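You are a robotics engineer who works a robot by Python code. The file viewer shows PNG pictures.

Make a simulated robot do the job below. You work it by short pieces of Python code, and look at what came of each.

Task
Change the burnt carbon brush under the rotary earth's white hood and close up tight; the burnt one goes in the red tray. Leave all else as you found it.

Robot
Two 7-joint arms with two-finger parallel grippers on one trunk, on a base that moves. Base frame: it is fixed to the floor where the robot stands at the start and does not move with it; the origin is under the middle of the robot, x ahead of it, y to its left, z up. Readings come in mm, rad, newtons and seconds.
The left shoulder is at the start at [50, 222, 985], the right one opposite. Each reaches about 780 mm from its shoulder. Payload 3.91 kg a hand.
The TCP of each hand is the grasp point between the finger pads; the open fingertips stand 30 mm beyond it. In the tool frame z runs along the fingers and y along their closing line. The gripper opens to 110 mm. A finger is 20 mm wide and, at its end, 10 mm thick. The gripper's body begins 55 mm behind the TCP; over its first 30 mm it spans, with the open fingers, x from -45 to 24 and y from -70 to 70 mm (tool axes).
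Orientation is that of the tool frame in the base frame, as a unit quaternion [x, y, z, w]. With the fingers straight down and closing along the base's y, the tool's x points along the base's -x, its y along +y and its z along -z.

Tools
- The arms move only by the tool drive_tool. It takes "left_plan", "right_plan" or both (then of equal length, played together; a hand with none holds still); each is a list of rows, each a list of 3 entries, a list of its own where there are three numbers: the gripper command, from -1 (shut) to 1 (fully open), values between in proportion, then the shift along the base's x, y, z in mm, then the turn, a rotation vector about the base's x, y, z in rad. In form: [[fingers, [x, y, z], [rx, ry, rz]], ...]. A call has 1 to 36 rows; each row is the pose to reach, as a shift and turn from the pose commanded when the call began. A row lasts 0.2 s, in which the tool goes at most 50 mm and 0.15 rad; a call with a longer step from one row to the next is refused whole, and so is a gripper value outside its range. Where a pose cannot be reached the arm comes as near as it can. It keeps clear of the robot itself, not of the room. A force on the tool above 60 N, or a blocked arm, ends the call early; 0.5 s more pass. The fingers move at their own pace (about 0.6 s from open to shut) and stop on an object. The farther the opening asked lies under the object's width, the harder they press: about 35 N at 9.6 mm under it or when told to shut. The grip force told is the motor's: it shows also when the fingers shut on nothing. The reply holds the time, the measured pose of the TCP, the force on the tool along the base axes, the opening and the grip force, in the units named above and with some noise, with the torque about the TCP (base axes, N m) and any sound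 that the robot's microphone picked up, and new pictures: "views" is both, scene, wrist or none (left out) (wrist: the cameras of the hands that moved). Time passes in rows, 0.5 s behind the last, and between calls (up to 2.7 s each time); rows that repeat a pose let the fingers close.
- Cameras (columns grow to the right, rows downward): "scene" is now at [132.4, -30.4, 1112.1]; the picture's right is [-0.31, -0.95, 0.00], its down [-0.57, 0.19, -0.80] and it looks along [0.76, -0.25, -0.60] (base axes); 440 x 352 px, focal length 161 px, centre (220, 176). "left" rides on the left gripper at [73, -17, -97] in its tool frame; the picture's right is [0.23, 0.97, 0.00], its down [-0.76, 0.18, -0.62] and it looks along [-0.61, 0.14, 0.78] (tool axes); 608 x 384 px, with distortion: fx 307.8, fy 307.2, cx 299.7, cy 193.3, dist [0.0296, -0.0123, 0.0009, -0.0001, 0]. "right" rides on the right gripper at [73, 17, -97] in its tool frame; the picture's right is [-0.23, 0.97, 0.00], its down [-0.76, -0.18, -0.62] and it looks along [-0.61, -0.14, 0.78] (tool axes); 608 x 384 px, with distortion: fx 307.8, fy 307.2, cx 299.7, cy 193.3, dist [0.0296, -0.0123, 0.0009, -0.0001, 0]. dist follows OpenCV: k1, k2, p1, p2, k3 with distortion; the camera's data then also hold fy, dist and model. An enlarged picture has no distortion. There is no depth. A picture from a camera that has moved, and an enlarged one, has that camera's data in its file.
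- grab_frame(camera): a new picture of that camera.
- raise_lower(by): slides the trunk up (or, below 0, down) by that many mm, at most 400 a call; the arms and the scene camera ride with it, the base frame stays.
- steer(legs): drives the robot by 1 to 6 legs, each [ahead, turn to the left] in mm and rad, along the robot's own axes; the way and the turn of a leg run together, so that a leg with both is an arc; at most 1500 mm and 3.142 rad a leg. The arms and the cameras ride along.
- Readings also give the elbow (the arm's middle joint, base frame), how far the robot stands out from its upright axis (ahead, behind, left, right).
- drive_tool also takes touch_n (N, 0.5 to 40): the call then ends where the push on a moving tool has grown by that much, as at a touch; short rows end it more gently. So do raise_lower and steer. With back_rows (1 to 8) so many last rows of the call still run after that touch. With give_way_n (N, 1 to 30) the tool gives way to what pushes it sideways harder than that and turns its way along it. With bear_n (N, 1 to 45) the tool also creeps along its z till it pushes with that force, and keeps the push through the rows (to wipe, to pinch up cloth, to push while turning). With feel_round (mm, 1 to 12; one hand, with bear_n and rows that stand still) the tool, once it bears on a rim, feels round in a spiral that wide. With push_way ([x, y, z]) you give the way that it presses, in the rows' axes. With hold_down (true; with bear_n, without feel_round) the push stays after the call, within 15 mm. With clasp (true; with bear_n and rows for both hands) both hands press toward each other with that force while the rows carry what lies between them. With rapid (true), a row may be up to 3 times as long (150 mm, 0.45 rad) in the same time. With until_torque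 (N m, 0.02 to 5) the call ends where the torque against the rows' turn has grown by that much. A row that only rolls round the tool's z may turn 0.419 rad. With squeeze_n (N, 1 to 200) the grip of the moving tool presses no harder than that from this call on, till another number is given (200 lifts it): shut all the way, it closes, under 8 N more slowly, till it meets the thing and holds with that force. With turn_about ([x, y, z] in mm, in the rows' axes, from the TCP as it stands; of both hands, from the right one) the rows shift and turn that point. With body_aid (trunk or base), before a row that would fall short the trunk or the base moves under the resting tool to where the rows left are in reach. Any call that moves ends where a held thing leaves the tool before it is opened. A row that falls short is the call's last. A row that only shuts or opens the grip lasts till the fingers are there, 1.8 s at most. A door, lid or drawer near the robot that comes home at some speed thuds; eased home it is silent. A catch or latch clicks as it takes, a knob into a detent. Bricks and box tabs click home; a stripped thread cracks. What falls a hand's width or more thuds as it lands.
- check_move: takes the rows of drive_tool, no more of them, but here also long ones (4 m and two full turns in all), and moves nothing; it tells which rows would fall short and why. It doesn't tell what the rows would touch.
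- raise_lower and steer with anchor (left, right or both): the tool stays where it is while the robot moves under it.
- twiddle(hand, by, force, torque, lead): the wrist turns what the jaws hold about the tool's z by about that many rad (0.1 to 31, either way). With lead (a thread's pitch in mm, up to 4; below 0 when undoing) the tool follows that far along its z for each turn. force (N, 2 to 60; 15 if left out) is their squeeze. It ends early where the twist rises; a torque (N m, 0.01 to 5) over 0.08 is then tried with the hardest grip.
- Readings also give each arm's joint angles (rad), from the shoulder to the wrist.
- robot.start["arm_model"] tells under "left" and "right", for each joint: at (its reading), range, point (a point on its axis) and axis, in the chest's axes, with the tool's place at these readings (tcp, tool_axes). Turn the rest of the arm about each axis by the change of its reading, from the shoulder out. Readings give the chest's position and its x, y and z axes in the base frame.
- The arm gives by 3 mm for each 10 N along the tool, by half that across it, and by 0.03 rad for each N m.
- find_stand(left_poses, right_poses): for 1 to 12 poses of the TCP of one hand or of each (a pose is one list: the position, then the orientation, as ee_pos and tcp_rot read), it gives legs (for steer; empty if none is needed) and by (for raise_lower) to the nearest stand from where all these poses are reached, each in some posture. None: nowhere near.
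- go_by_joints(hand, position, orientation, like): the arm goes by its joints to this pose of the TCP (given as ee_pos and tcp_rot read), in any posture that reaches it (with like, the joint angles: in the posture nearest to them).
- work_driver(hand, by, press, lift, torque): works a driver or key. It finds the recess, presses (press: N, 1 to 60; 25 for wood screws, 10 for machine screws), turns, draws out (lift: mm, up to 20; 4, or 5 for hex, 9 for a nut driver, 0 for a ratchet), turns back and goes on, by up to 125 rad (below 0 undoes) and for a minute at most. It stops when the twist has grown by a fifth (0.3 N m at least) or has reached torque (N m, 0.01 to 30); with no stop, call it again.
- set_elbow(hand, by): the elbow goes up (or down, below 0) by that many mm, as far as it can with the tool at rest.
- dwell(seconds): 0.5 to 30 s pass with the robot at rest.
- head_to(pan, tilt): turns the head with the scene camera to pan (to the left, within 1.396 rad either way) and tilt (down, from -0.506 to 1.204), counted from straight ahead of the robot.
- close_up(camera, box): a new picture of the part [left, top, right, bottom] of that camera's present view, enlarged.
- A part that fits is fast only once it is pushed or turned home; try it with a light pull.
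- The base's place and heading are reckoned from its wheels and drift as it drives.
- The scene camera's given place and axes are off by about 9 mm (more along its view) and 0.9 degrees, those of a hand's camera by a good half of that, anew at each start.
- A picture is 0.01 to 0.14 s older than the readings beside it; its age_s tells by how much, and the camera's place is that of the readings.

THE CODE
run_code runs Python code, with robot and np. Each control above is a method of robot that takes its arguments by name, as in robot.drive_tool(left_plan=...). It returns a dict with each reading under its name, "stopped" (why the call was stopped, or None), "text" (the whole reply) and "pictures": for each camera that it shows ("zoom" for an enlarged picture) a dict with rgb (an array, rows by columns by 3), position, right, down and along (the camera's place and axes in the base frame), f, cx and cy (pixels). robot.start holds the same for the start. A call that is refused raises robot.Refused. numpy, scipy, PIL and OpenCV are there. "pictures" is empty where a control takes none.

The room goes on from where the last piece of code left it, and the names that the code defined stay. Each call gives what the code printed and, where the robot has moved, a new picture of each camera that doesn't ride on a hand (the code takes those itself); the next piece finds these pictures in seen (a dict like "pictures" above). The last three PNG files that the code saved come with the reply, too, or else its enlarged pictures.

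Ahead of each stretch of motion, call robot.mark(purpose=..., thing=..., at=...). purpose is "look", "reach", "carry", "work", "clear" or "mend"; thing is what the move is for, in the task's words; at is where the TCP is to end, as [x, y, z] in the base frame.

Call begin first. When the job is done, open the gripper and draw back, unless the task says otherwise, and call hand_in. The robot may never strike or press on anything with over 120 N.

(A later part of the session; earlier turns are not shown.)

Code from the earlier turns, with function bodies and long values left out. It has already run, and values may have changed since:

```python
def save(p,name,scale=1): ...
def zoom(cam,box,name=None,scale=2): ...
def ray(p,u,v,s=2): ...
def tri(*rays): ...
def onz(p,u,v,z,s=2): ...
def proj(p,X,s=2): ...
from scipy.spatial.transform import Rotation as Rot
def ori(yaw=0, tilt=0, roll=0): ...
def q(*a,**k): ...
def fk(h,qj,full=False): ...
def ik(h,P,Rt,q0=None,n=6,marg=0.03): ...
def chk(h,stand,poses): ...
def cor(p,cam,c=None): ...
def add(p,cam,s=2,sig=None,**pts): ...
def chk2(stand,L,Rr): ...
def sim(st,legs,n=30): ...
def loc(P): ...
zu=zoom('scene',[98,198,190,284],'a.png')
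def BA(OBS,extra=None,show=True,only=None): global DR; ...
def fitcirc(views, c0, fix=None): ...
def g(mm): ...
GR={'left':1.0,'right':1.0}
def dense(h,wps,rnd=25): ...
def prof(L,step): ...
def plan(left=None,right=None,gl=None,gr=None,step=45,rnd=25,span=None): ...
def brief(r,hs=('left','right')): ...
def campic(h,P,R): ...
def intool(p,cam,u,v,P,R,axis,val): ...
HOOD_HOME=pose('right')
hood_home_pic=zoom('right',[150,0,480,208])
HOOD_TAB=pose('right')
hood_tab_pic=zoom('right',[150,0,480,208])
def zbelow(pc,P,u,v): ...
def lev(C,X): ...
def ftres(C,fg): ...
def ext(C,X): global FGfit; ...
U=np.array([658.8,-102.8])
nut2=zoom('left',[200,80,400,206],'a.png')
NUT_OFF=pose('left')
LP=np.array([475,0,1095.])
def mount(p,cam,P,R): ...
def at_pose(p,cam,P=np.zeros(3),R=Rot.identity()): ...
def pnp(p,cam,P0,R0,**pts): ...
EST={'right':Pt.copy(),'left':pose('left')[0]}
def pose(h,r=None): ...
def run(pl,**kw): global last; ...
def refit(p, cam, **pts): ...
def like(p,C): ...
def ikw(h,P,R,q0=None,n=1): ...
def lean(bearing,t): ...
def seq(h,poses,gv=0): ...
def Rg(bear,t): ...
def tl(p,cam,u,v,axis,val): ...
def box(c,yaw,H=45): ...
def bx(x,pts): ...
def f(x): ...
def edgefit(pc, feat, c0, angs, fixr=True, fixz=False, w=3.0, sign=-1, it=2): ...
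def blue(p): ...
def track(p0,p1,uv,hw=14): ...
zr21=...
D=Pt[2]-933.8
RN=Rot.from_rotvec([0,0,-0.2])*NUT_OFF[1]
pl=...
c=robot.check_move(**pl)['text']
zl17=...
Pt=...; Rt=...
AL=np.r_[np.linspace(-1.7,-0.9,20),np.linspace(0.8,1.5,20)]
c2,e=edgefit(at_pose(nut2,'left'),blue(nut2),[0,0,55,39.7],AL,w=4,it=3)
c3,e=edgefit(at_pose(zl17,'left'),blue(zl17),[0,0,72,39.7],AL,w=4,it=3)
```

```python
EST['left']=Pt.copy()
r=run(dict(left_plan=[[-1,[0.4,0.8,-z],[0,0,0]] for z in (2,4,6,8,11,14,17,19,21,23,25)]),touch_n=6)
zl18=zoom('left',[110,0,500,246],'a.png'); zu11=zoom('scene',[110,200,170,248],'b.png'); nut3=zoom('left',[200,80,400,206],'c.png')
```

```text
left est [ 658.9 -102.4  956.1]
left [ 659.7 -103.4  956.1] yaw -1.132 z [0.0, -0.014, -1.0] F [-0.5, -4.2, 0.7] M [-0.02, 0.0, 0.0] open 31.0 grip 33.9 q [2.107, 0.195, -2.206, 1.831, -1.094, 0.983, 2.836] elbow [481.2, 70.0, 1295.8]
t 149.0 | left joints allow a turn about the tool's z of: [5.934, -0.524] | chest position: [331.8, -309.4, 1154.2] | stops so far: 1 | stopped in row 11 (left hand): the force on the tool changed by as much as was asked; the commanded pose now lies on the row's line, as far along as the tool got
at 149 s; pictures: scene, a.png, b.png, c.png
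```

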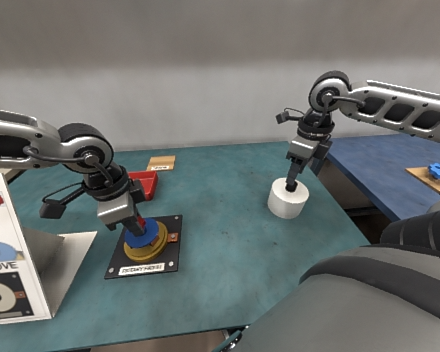

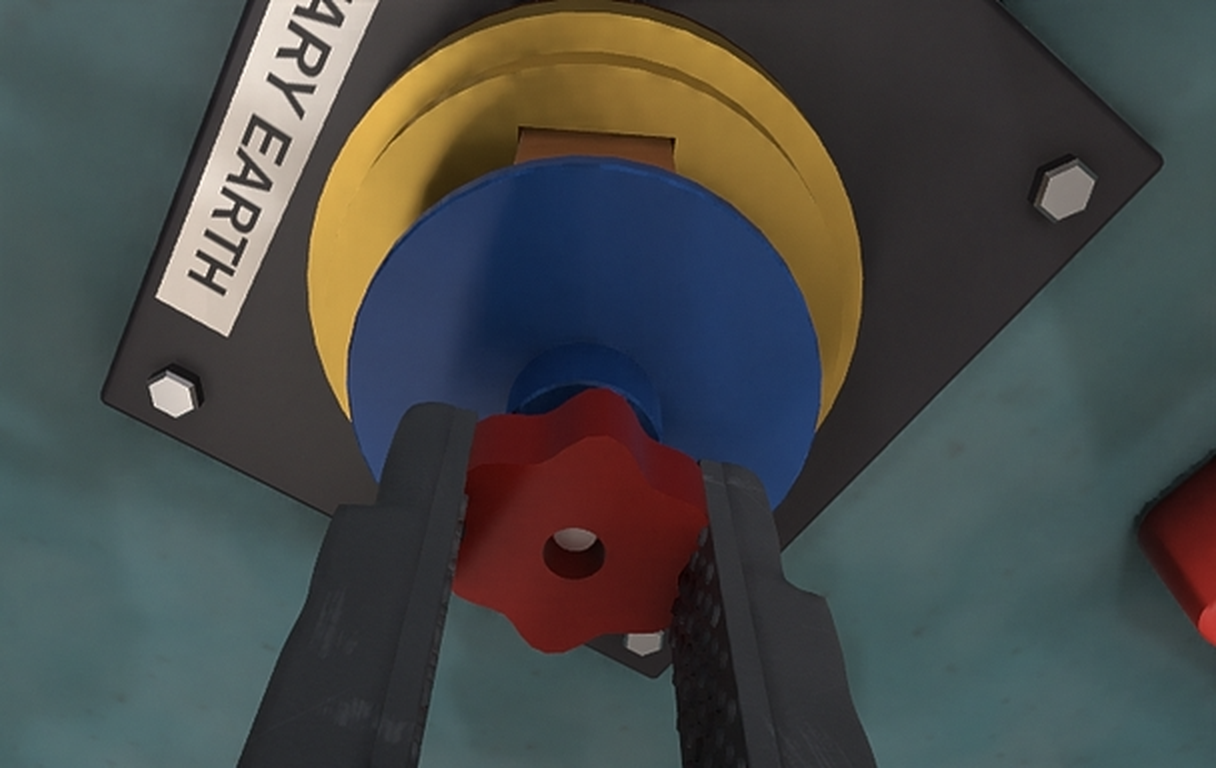

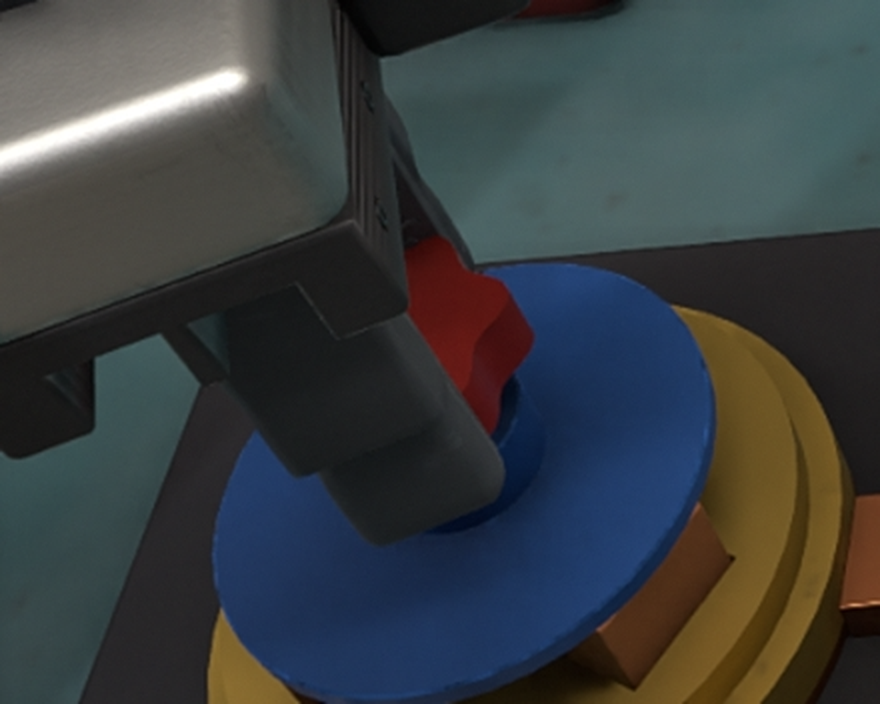

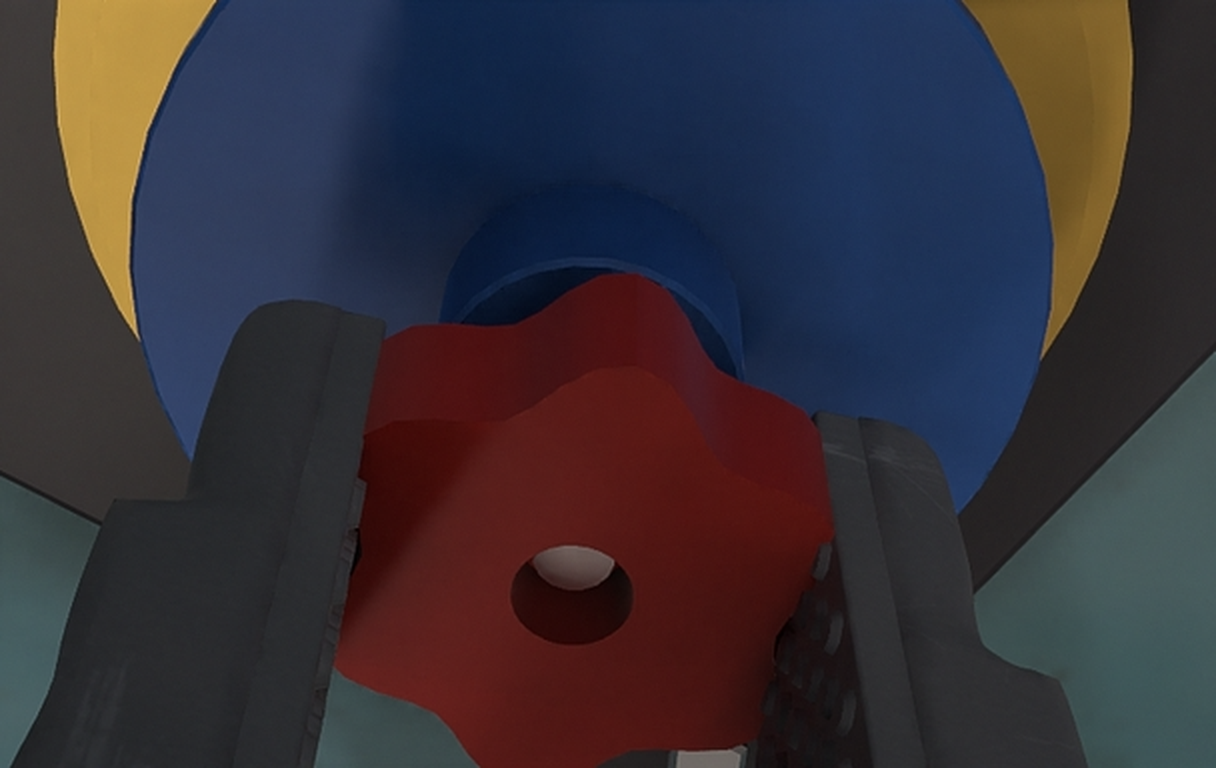

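```python
robot.mark(purpose='work',thing='red star nut',at=[659,-103,950])
Rs=Rot.from_rotvec([0.011,0,0])
A=[0.1,0.35,0.7]+list(np.linspace(0.7,4.7,11)[1:])
rows=[[-1,[0,-0.8,-1.0-1.25*a/6.283],(Rot.from_rotvec([0,0,-a])*Rs).as_rotvec().tolist()] for a in A]
try:
    r=run(dict(left_plan=rows),until_torque=0.3)
except robot.Refused as ex:
    print('refused',ex)
nut4=zoom('left',[200,80,400,206],'a.png'); zoom('scene',[110,200,170,248],'b.png')
```

```text
left est [ 658.9 -103.2  954.2]
left [ 659.  -103.3  954.5] yaw 0.452 z [0.008, -0.0, -1.0] F [-3.6, -2.4, 2.5] M [-0.02, -0.02, -0.01] open 31.0 grip 33.8 q [1.777, 0.342, -1.834, 1.834, -1.435, 1.332, -1.73] elbow [478.5, 115.5, 1210.0]
t 152.0 | left joints allow a turn about the tool's z of: [1.222, -5.236] | chest position: [332.0, -309.4, 1155.4] | stops so far: 1
at 152 s; pictures: scene, a.png, b.png
```

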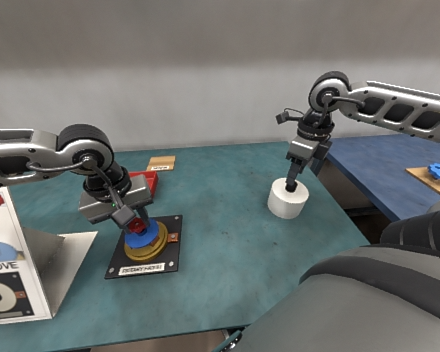

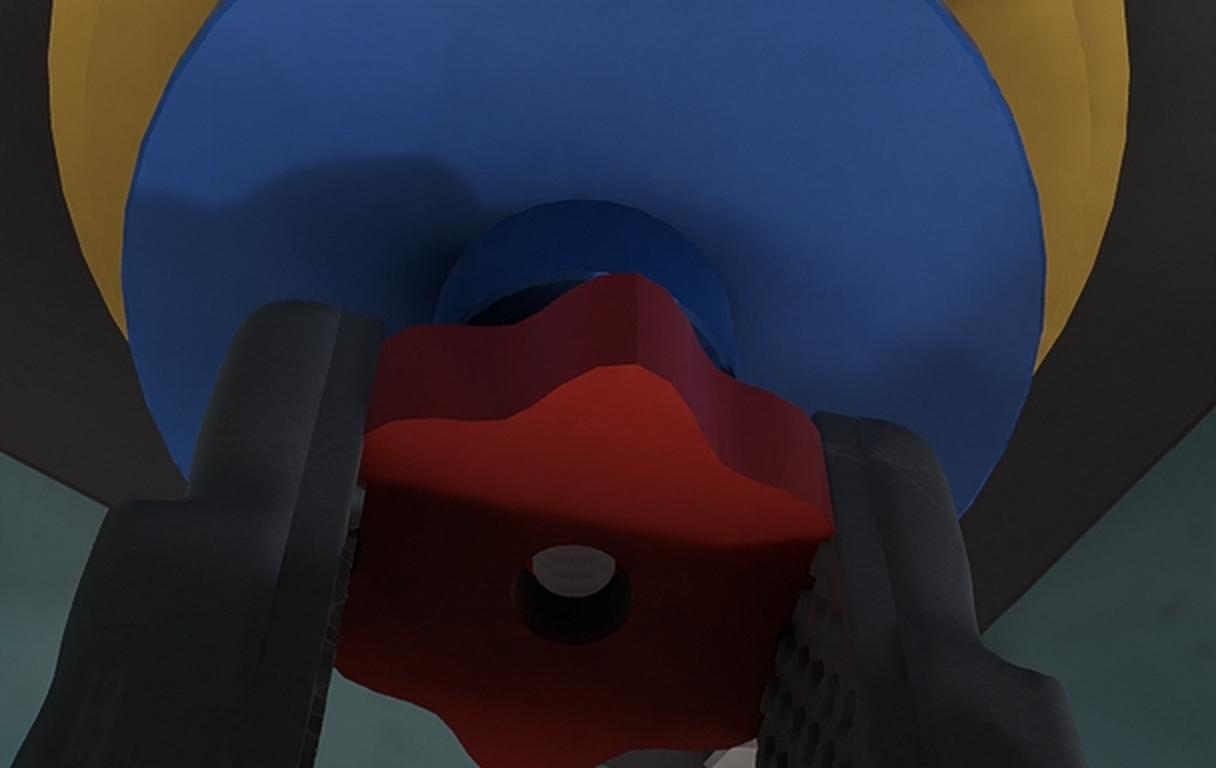

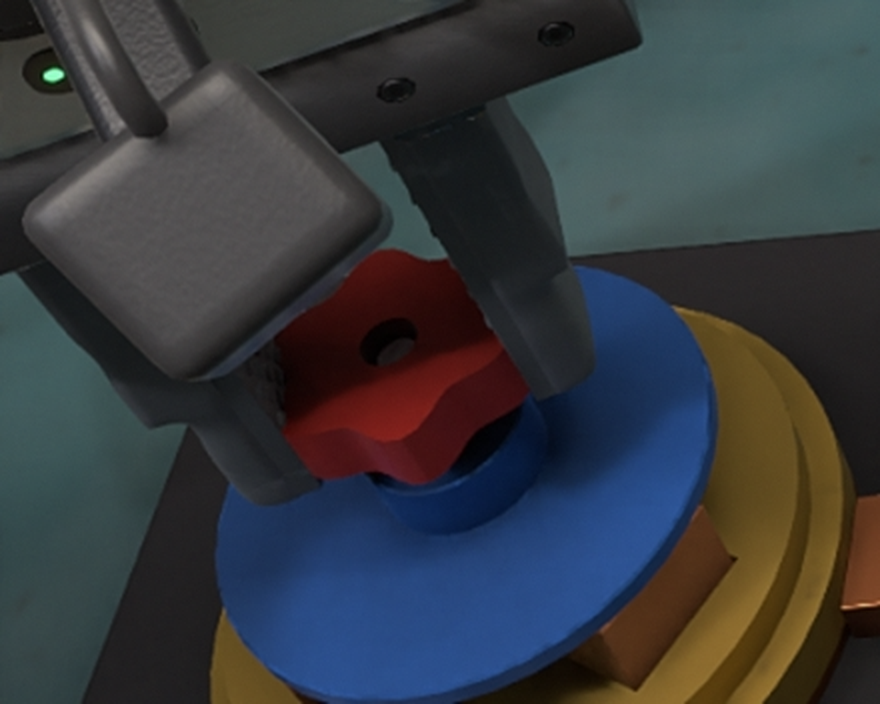

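```python
r=robot.twiddle(hand='left',by=31,force=20,lead=1.25,torque=0.6); last=r; brief(r,['left']); EST['left']=np.array(r['left_ee_pos'])
nut5=zoom('left',[200,80,400,206],'a.png'); zoom('scene',[110,200,170,248],'b.png')
```

```text
left [ 658.5 -103.4  951.5] yaw 1.402 z [0.002, -0.006, -1.0] F [-0.7, -0.3, 0.1] M [0.04, 0.02, -0.02] open 48.4 grip 0.1 q [1.45, 0.368, -1.484, 1.831, -1.665, 1.635, -0.777] elbow [478.2, 122.6, 1122.1]
t 206.1 | left_mean force: [-0.09, 0.01, 0.15] | right_mean force: [0.03, 0.1, -0.16] | chest position: [332.4, -309.1, 1155.4] | stops so far: 1 | fingers rolled: 22.078 | strokes: 9 | stopped: the twist at the wrist rose to the torque asked for
at 206 s; pictures: scene, a.png, b.png
```

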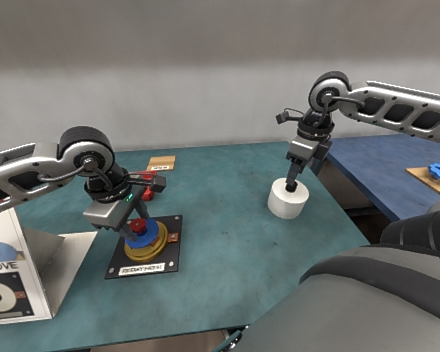

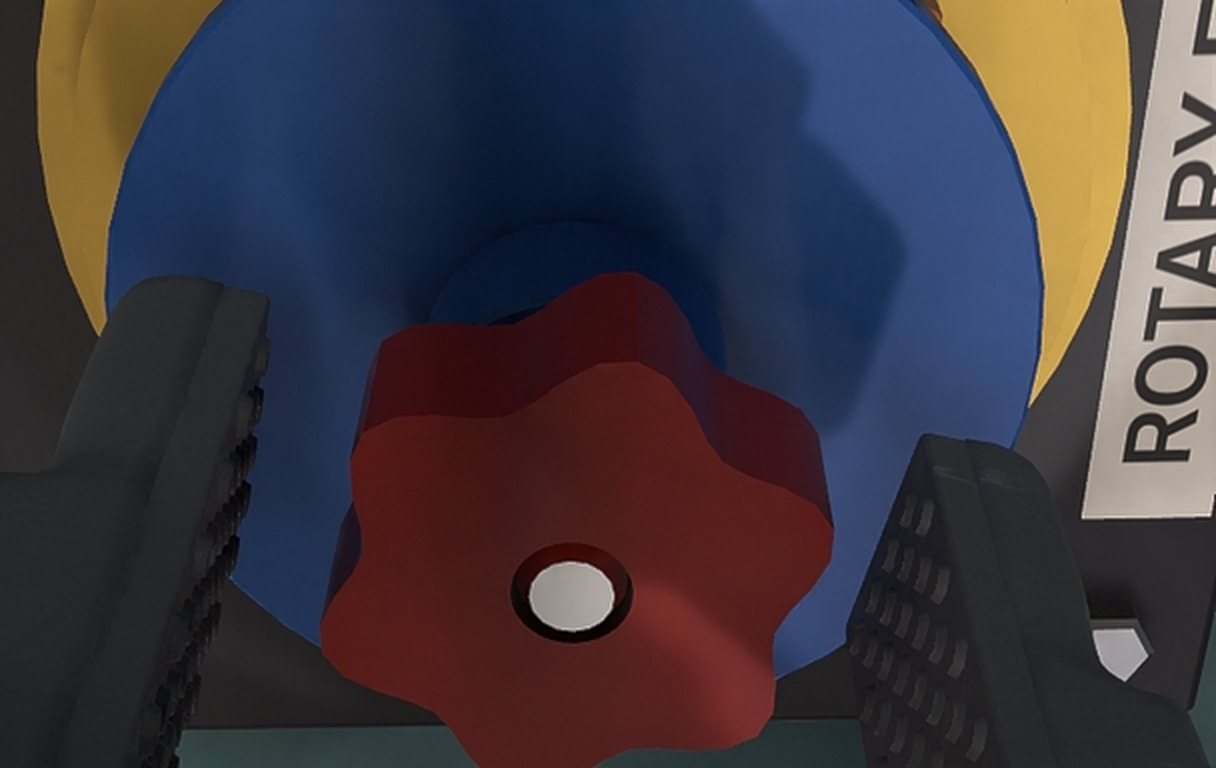

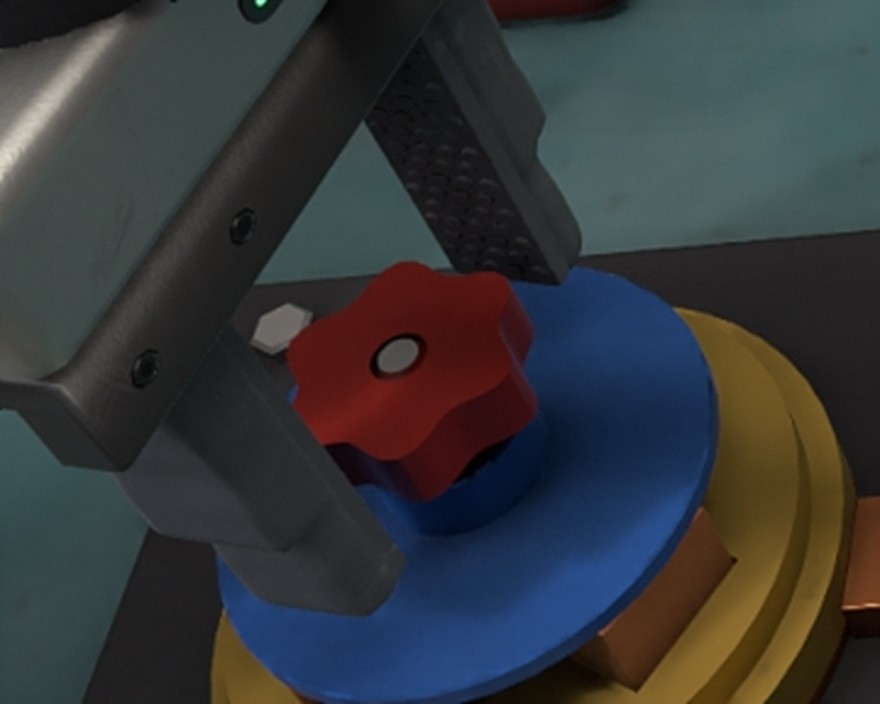

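```python
GR['left']=g(50)
def gray(p): return p['rgb'].astype(float)[...,0]
zr23=zoom('right',[150,0,480,208])
AH=np.r_[np.linspace(-2.0,-0.75,25),np.linspace(1.15,2.0,20),np.linspace(-0.4,0.8,20)]
h_home,e=edgefit(at_pose(hood_home_pic,'right'),gray(hood_home_pic),[0,0,33.5,52],AH,False,True,w=4,it=3); print(h_home,e)
print(edgefit(at_pose(hood_tab_pic,'right'),gray(hood_tab_pic),h_home,AH))
h_now,e=edgefit(at_pose(zr23,'right'),gray(zr23),[h_home[0],0,70,h_home[3]],AH,w=4,it=3); print(h_now,e)
Phh,Rhh=pnp(hood_home_pic,'right',*HOOD_HOME,boltFL=(127,417),boltBR=(1057,193)); print(np.round(Rhh.apply([0,0,1]),4).tolist(),Phh+Rhh.apply(h_home[:3]))
```

```text
[-0.07, 0.09, 33.5, 50.79] 0.06
([-0.05, 0.11, 33.43, 50.79], 0.06)
[-0.33, 0.98, 70.18, 50.79] 0.06
pnp [ 659.9 -102.1  984.3] d [-1.1 -0.6 -0.7] [-0.0002, 0.0007, 0.0005] res 0.2
[0.0072, -0.0033, -1.0] [ 660.2 -102.3  950.8]
at 206 s; pictures: 303_zoom.png
```

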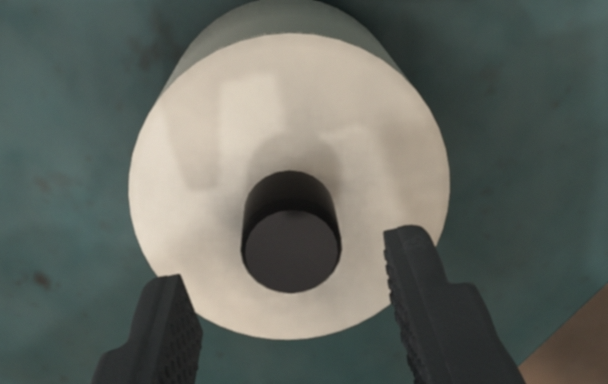

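```python
P,R=pose('right'); Pg=P+R.apply([-0.26,0.9,39.5])
robot.mark(purpose='reach',thing='white hood',at=Pg.round(0).tolist())
pl=plan(left=[([*U,1010],None),([600,-90,1060],None),(LP,ori(0.58))],right=[(Pg,None)],gl=g(58),span={'right':(0.2,1)})
pl['left_plan']+=[pl['left_plan'][-1]]; pl['right_plan']+=[[-1,*pl['right_plan'][-1][1:]]]
c=robot.check_move(**pl)['text']; print(c)
assert c.startswith('every')
r=run(pl); zr24=zoom('right',[150,0,480,208]); h_in,e=edgefit(at_pose(zr24,'right'),gray(zr24),[0,0,30.5,h_home[3]],AH); print(h_in,e)
zu12=zoom('scene',[103,200,183,280],'c.png')
assert 27<r['right_opening']<31
robot.mark(purpose='carry',thing='white hood',at=[659,-102.6,981])
P,R=pose('right'); HT=np.array([659.1,-102.5,950.8])-R.apply(h_in[:3]); print(HT)
pl=plan(right=[(P+[0,0,55],None),([720,-300,1086],None),([*HT[:2],1086],None),([*HT[:2],1055],None)],rnd=22)
c=robot.check_move(**pl)['text']; print(c)
assert c.startswith('every')
r=run(pl); zr25=zoom('right',[150,0,480,208],'a.png'); zl19=zoom('left',[0,0,330,208],'b.png')
```

```text
every row is in reach
left est [ 475.    0. 1095.]
right est [ 780.4 -510.3  955.5]
left [ 475.7    0.5 1095. ] yaw 0.580 z [0.002, 0.001, -1.0] F [0.8, -0.6, -0.5] M [-0.01, 0.02, 0.01] open 58.3 grip 0.1 q [1.787, 1.052, -1.229, 2.37, -1.107, 1.85, -1.649] elbow [295.4, 205.4, 1198.4]
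right [ 781.6 -509.8  956.7] yaw -2.316 z [0.011, 0.0, -1.0] F [-0.5, -0.4, 0.3] M [0.04, -0.06, -0.01] open 29.2 grip 35.1 q [1.822, 1.658, -1.847, 2.203, -1.613, 1.56, 0.213] elbow [615.4, -747.3, 1147.7]
t 209.2 | left joints allow a turn about the tool's z of: [1.396, -4.712] | right joints allow a turn about the tool's z of: [2.793, -3.142] | chest position: [332.4, -309.1, 1155.8] | stops so far: 1
[-0.65, 0.03, 31.83, 50.79] 0.07
[ 659.2 -102.   982.6]
every row is in reach
right est [ 659.2 -102.  1055. ]
right [ 656.1 -102.3 1054.6] yaw -2.316 z [0.009, -0.0, -1.0] F [0.2, 0.8, -1.4] M [0.03, -0.01, -0.02] open 29.2 grip 35.3 q [1.918, 0.171, -1.667, 1.648, -1.239, 1.517, 1.114] elbow [743.6, -376.7, 1256.9]
t 212.2 | right joints allow a turn about the tool's z of: [2.443, -4.189] | chest position: [332.5, -309.1, 1155.0] | stops so far: 1
at 212 s; pictures: scene, c.png, a.png, b.png
```

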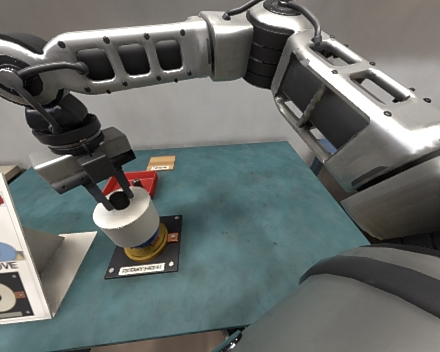

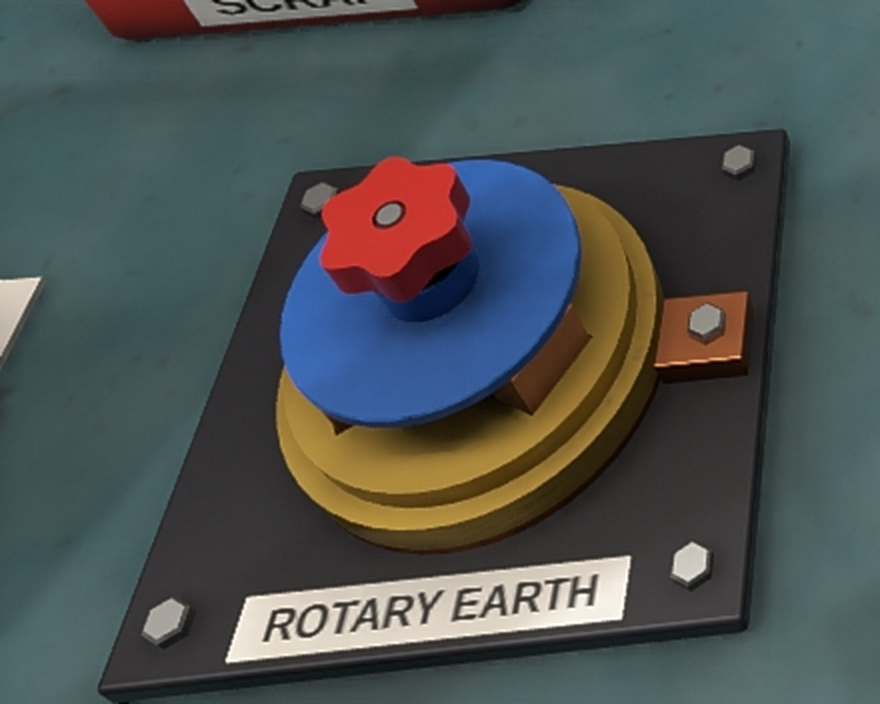

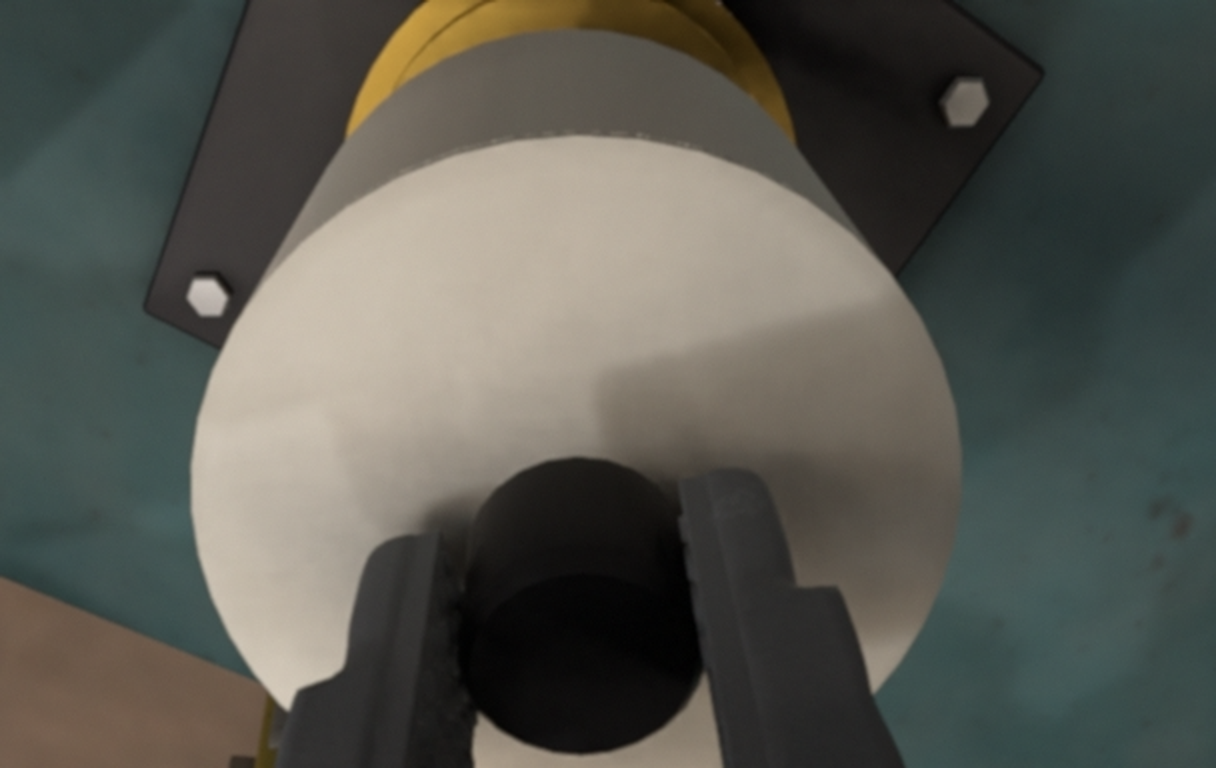

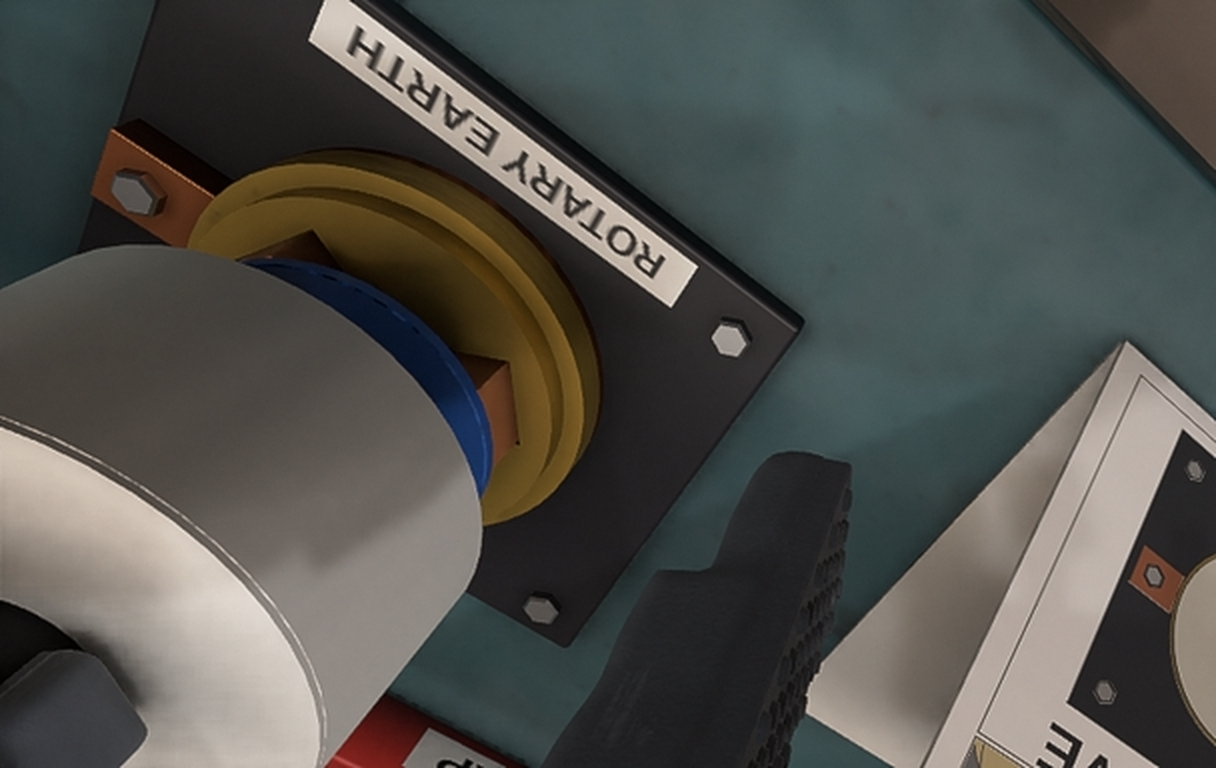

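```python
Pt,Rt=pnp(zr25,'right',*pose('right',last),boltFL=(207,298),boltBR=(966,103)); EST['right']=Pt.copy()
HT=np.array([659.5,-102.4,950.8])-Rt.apply(h_in[:3])
r=run(plan(right=[(HT+[0,0,13],None)],step=25))
zr26=zoom('right',[150,0,480,208],'a.png'); zl20=zoom('left',[0,0,330,208],'b.png'); zu13=zoom('scene',[98,198,190,284],'c.png')
```

```text
pnp [ 656.3 -102.7 1052.5] d [ 0.2 -0.4 -2.1] [-0.0004, -0.0002, -0.0] res 0.5
right est [ 659.6 -101.9  995.6]
right [663.3 -98.6 997.7] yaw -2.316 z [0.01, -0.002, -1.0] F [-0.1, -0.8, -1.1] M [-0.01, -0.02, 0.0] open 29.2 grip 34.4 q [1.826, 0.164, -1.745, 1.663, -1.337, 1.426, 1.126] elbow [747.8, -374.7, 1227.9]
t 213.4 | right joints allow a turn about the tool's z of: [1.92, -4.014] | chest position: [332.4, -309.0, 1155.0] | stops so far: 1
at 213 s; pictures: scene, a.png, b.png, c.png
```

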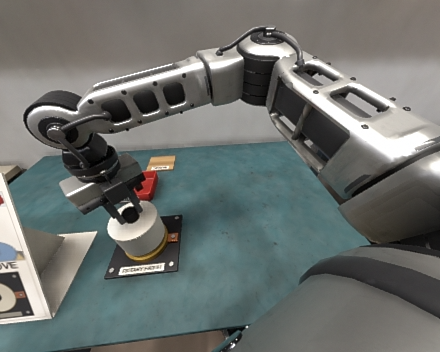

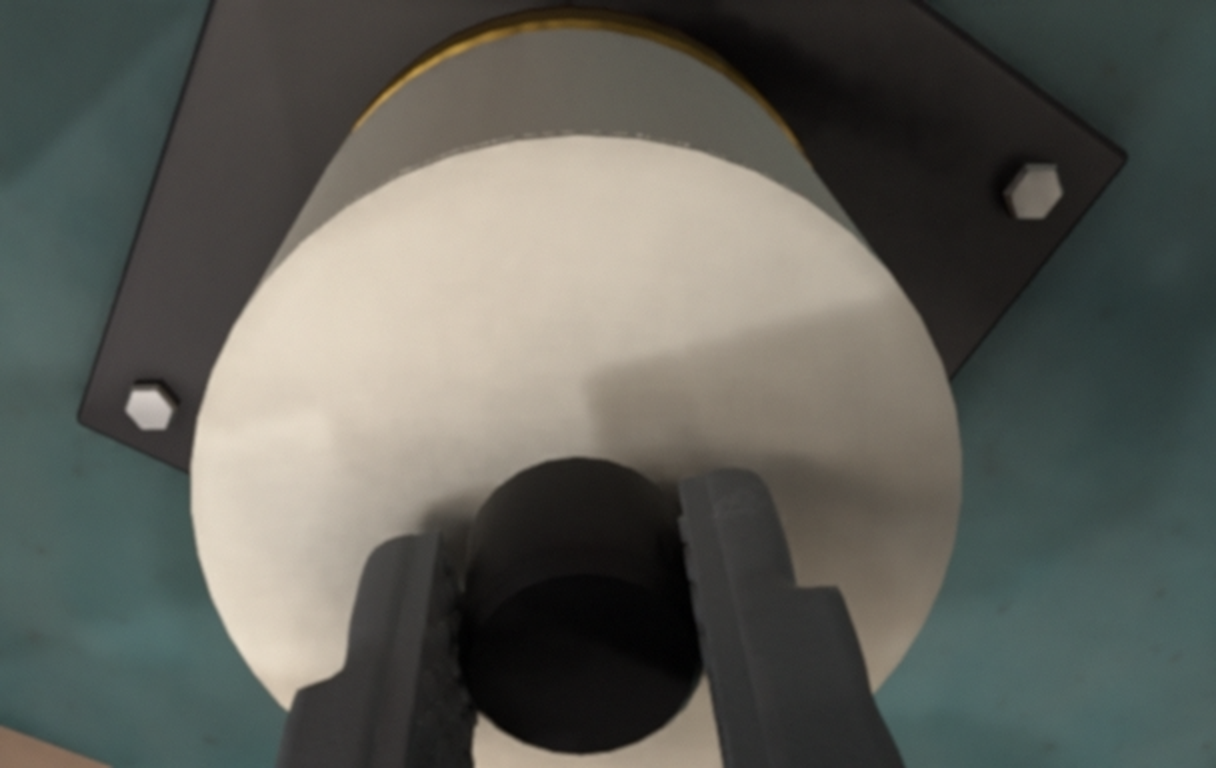

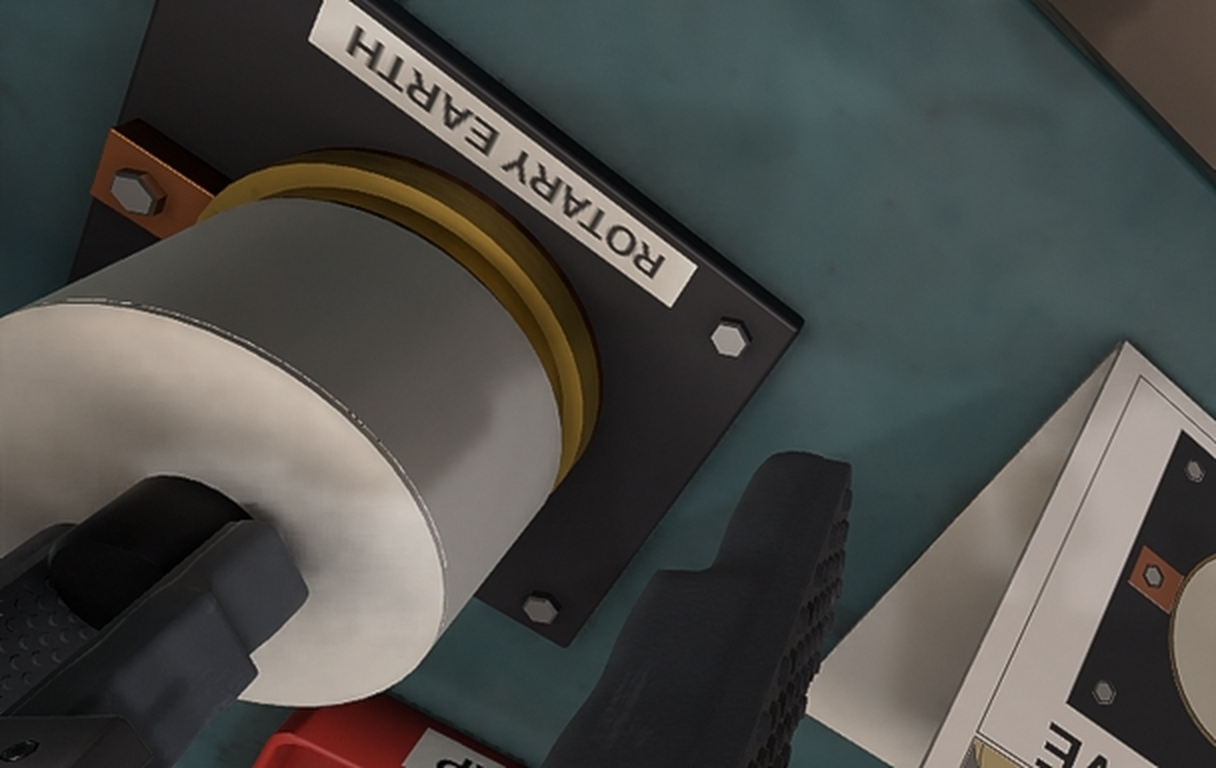

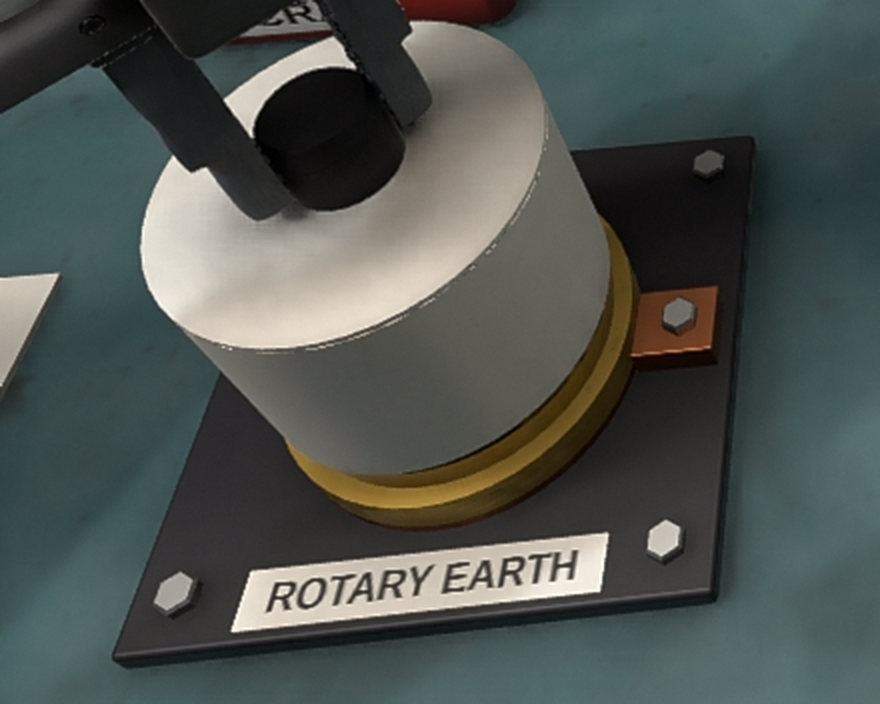

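```python
Pt,Rt=pnp(zr26,'right',*pose('right',last),boltFL=(149,408),boltBR=(1035,193))
print('top now',Pt+Rt.apply(h_in[:3]),'home',Phh+Rhh.apply(h_home[:3]))
AB=np.linspace(-0.7,0.9,30)
def yel(p): a=p['rgb'].astype(float); return a[...,2]-a[...,0]
b_home=edgefit(at_pose(hood_home_pic,'right'),yel(hood_home_pic),[0,0,112,51],AB,True,True); b_now=edgefit(at_pose(zr25,'right'),yel(zr25),[0,0,110.3,51],AB,True,True)
print(b_home,b_now); print('rim home',Phh+Rhh.apply(b_home[0][:3]),'now',Pt+Rt.apply(b_now[0][:3]))
S0=refit(zu,'scene',boltFR=(664,539),boltFL=(173,592),boltBR=(708,162),lug=(678,313)); S1=refit(zu13,'scene',boltFR=(664,540),boltFL=(174,593),boltBR=(708,163),lug=(678,314))
AS=np.r_[np.linspace(-1.0,-0.2,20),np.linspace(2.75,3.3,20),np.linspace(3.5,5.2,20)]
t0=edgefit(S0,gray(zu),[659.5,-102.5,950.8,50.8],AS,True,True); t1=edgefit(S1,gray(zu13),[662,-99.5,(Pt+Rt.apply(h_in[:3]))[2],50.8],AS,True,True); print(t0,t1)
```

```text
pnp [661.9 -99.8 996.5] d [-1.4 -1.2 -1.2] [-0.0005, 0.001, 0.0011] res 0.4
top now [ 661.7 -100.4  964.6] home [ 660.2 -102.3  950.8]
([-0.67, -0.3, 112.0, 51.0], 0.11) ([-1.17, -0.42, 110.3, 51.0], 0.07)
rim home [ 660.1 -102.8  872.3] now [ 661.8 -100.7  886.2]
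refit [-0.0006, 0.0002, -0.001, 0.166, -0.4836, -0.6712] 0.9
refit [-0.0007, 0.0002, -0.0007, 0.4634, -0.7686, -0.8451] 0.9
([656.29, -105.71, 950.8, 50.8], 0.24) ([658.74, -103.26, 964.63, 50.8], 0.26)
at 213 s; pictures: none, as the robot has not moved
```

```python
EST['right']=Pt.copy()
robot.mark(purpose='work',thing='white hood',at=[659.7,-102.1,982])
r=run(dict(right_plan=[[-1,[-2.3,-2.4,-z],[0,0,0]] for z in (0.5,2,4,6,8,10,12,14,16,18)]),touch_n=9)
zr27=zoom('right',[150,0,480,208],'a.png'); zl21=zoom('left',[0,0,330,208],'b.png'); zu14=zoom('scene',[98,198,190,284],'c.png')
```

```text
right est [ 659.6 -102.2  978.5]
right [ 660.8 -102.   983.4] yaw -2.316 z [0.011, 0.0, -1.0] F [0.5, 1.8, 7.2] M [-0.04, 0.03, 0.01] open 29.2 grip 34.9 q [1.803, 0.168, -1.765, 1.681, -1.365, 1.401, 1.14] elbow [750.5, -374.4, 1218.5]
t 215.7 | right joints allow a turn about the tool's z of: [1.92, -4.014] | chest position: [332.1, -309.2, 1155.1] | heard: snap | stops so far: 1
at 216 s; pictures: scene, a.png, b.png, c.png
```

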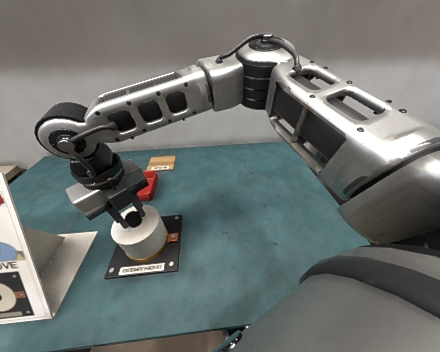

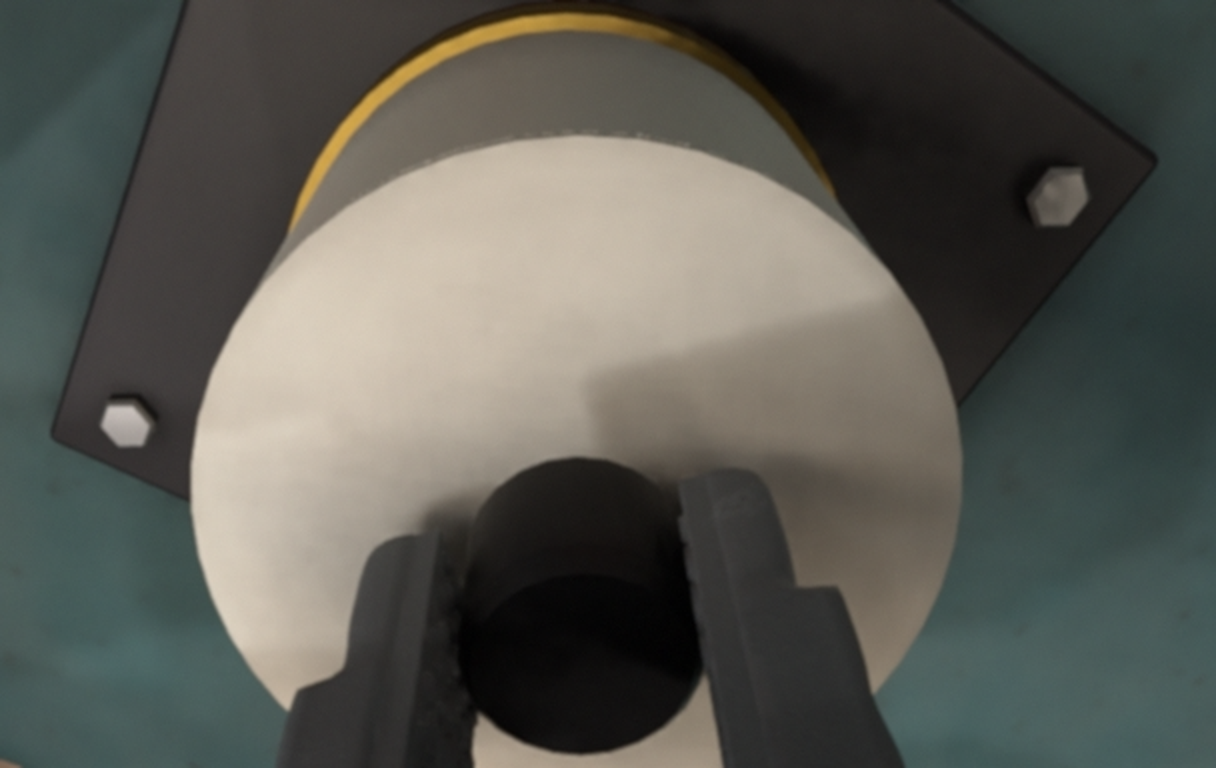

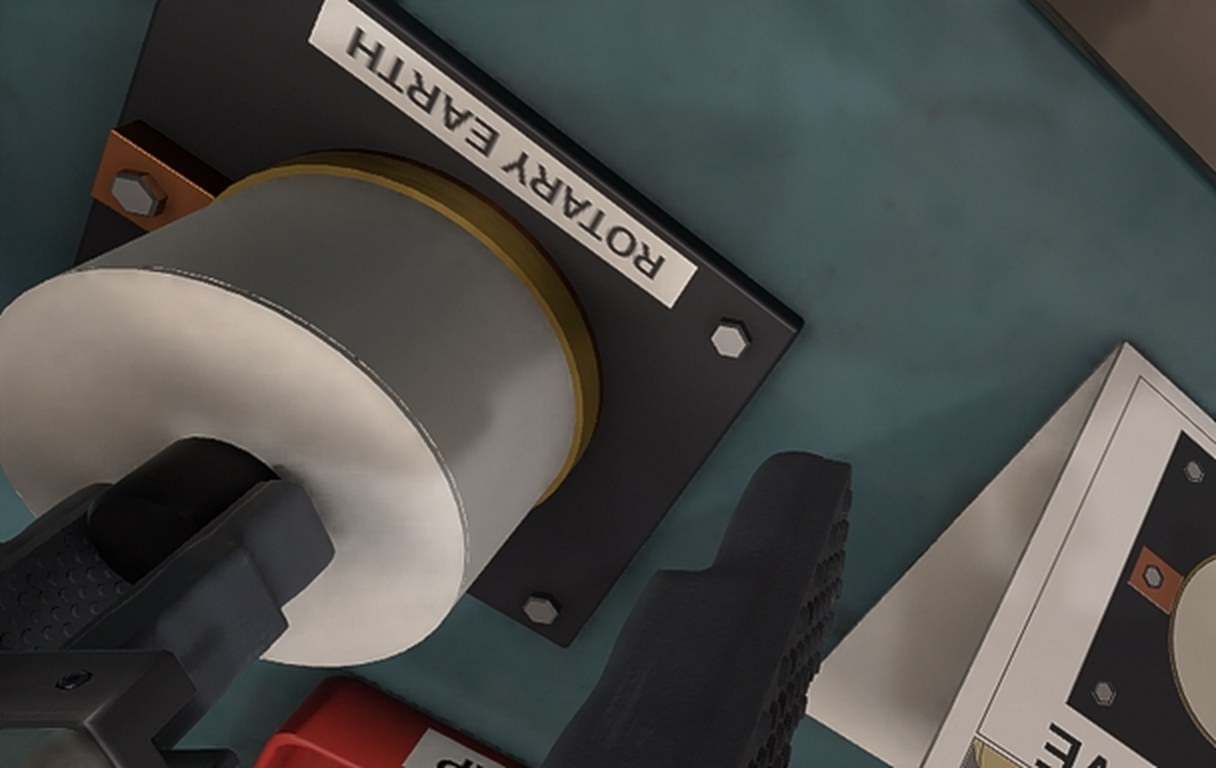

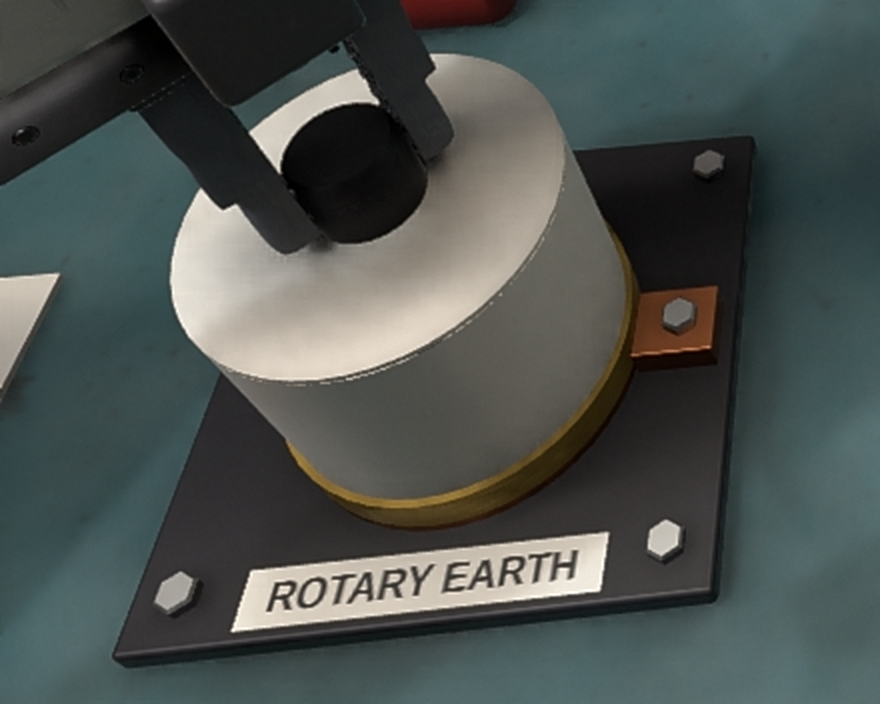

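```python
r=run(dict(right_plan=[[-1,[0,0.2,z],[0,0,0]] for z in (2.5,4.3,5.4,5.4,5.4)]))
print(r.get('right_mean force'))
zl22=zoom('left',[0,0,330,208],'b.png'); zu15=zoom('scene',[98,198,190,284],'c.png')
print(track(zl21,zl22,(200,440)),track(zl21,zl22,(729,341)),track(zl21,zl22,(335,550)))
```

```text
right est [ 659.6 -102.   983.9]
right [ 660.8 -102.   983.4] yaw -2.316 z [0.011, 0.0, -1.0] F [0.5, 0.4, -4.8] M [0.06, -0.05, -0.02] open 29.2 grip 35.6 q [1.805, 0.168, -1.763, 1.684, -1.365, 1.401, 1.141] elbow [750.5, -374.4, 1218.5]
t 216.8 | left_mean force: [-0.01, 0.02, -0.02] | right_mean force: [-0.1, 0.71, -5.04] | right joints allow a turn about the tool's z of: [1.92, -4.014] | chest position: [332.1, -308.5, 1154.4] | stops so far: 1
[-0.1, 0.71, -5.04]
(199, 438) (729, 340) (334, 548)
at 217 s; pictures: scene, b.png, c.png
```

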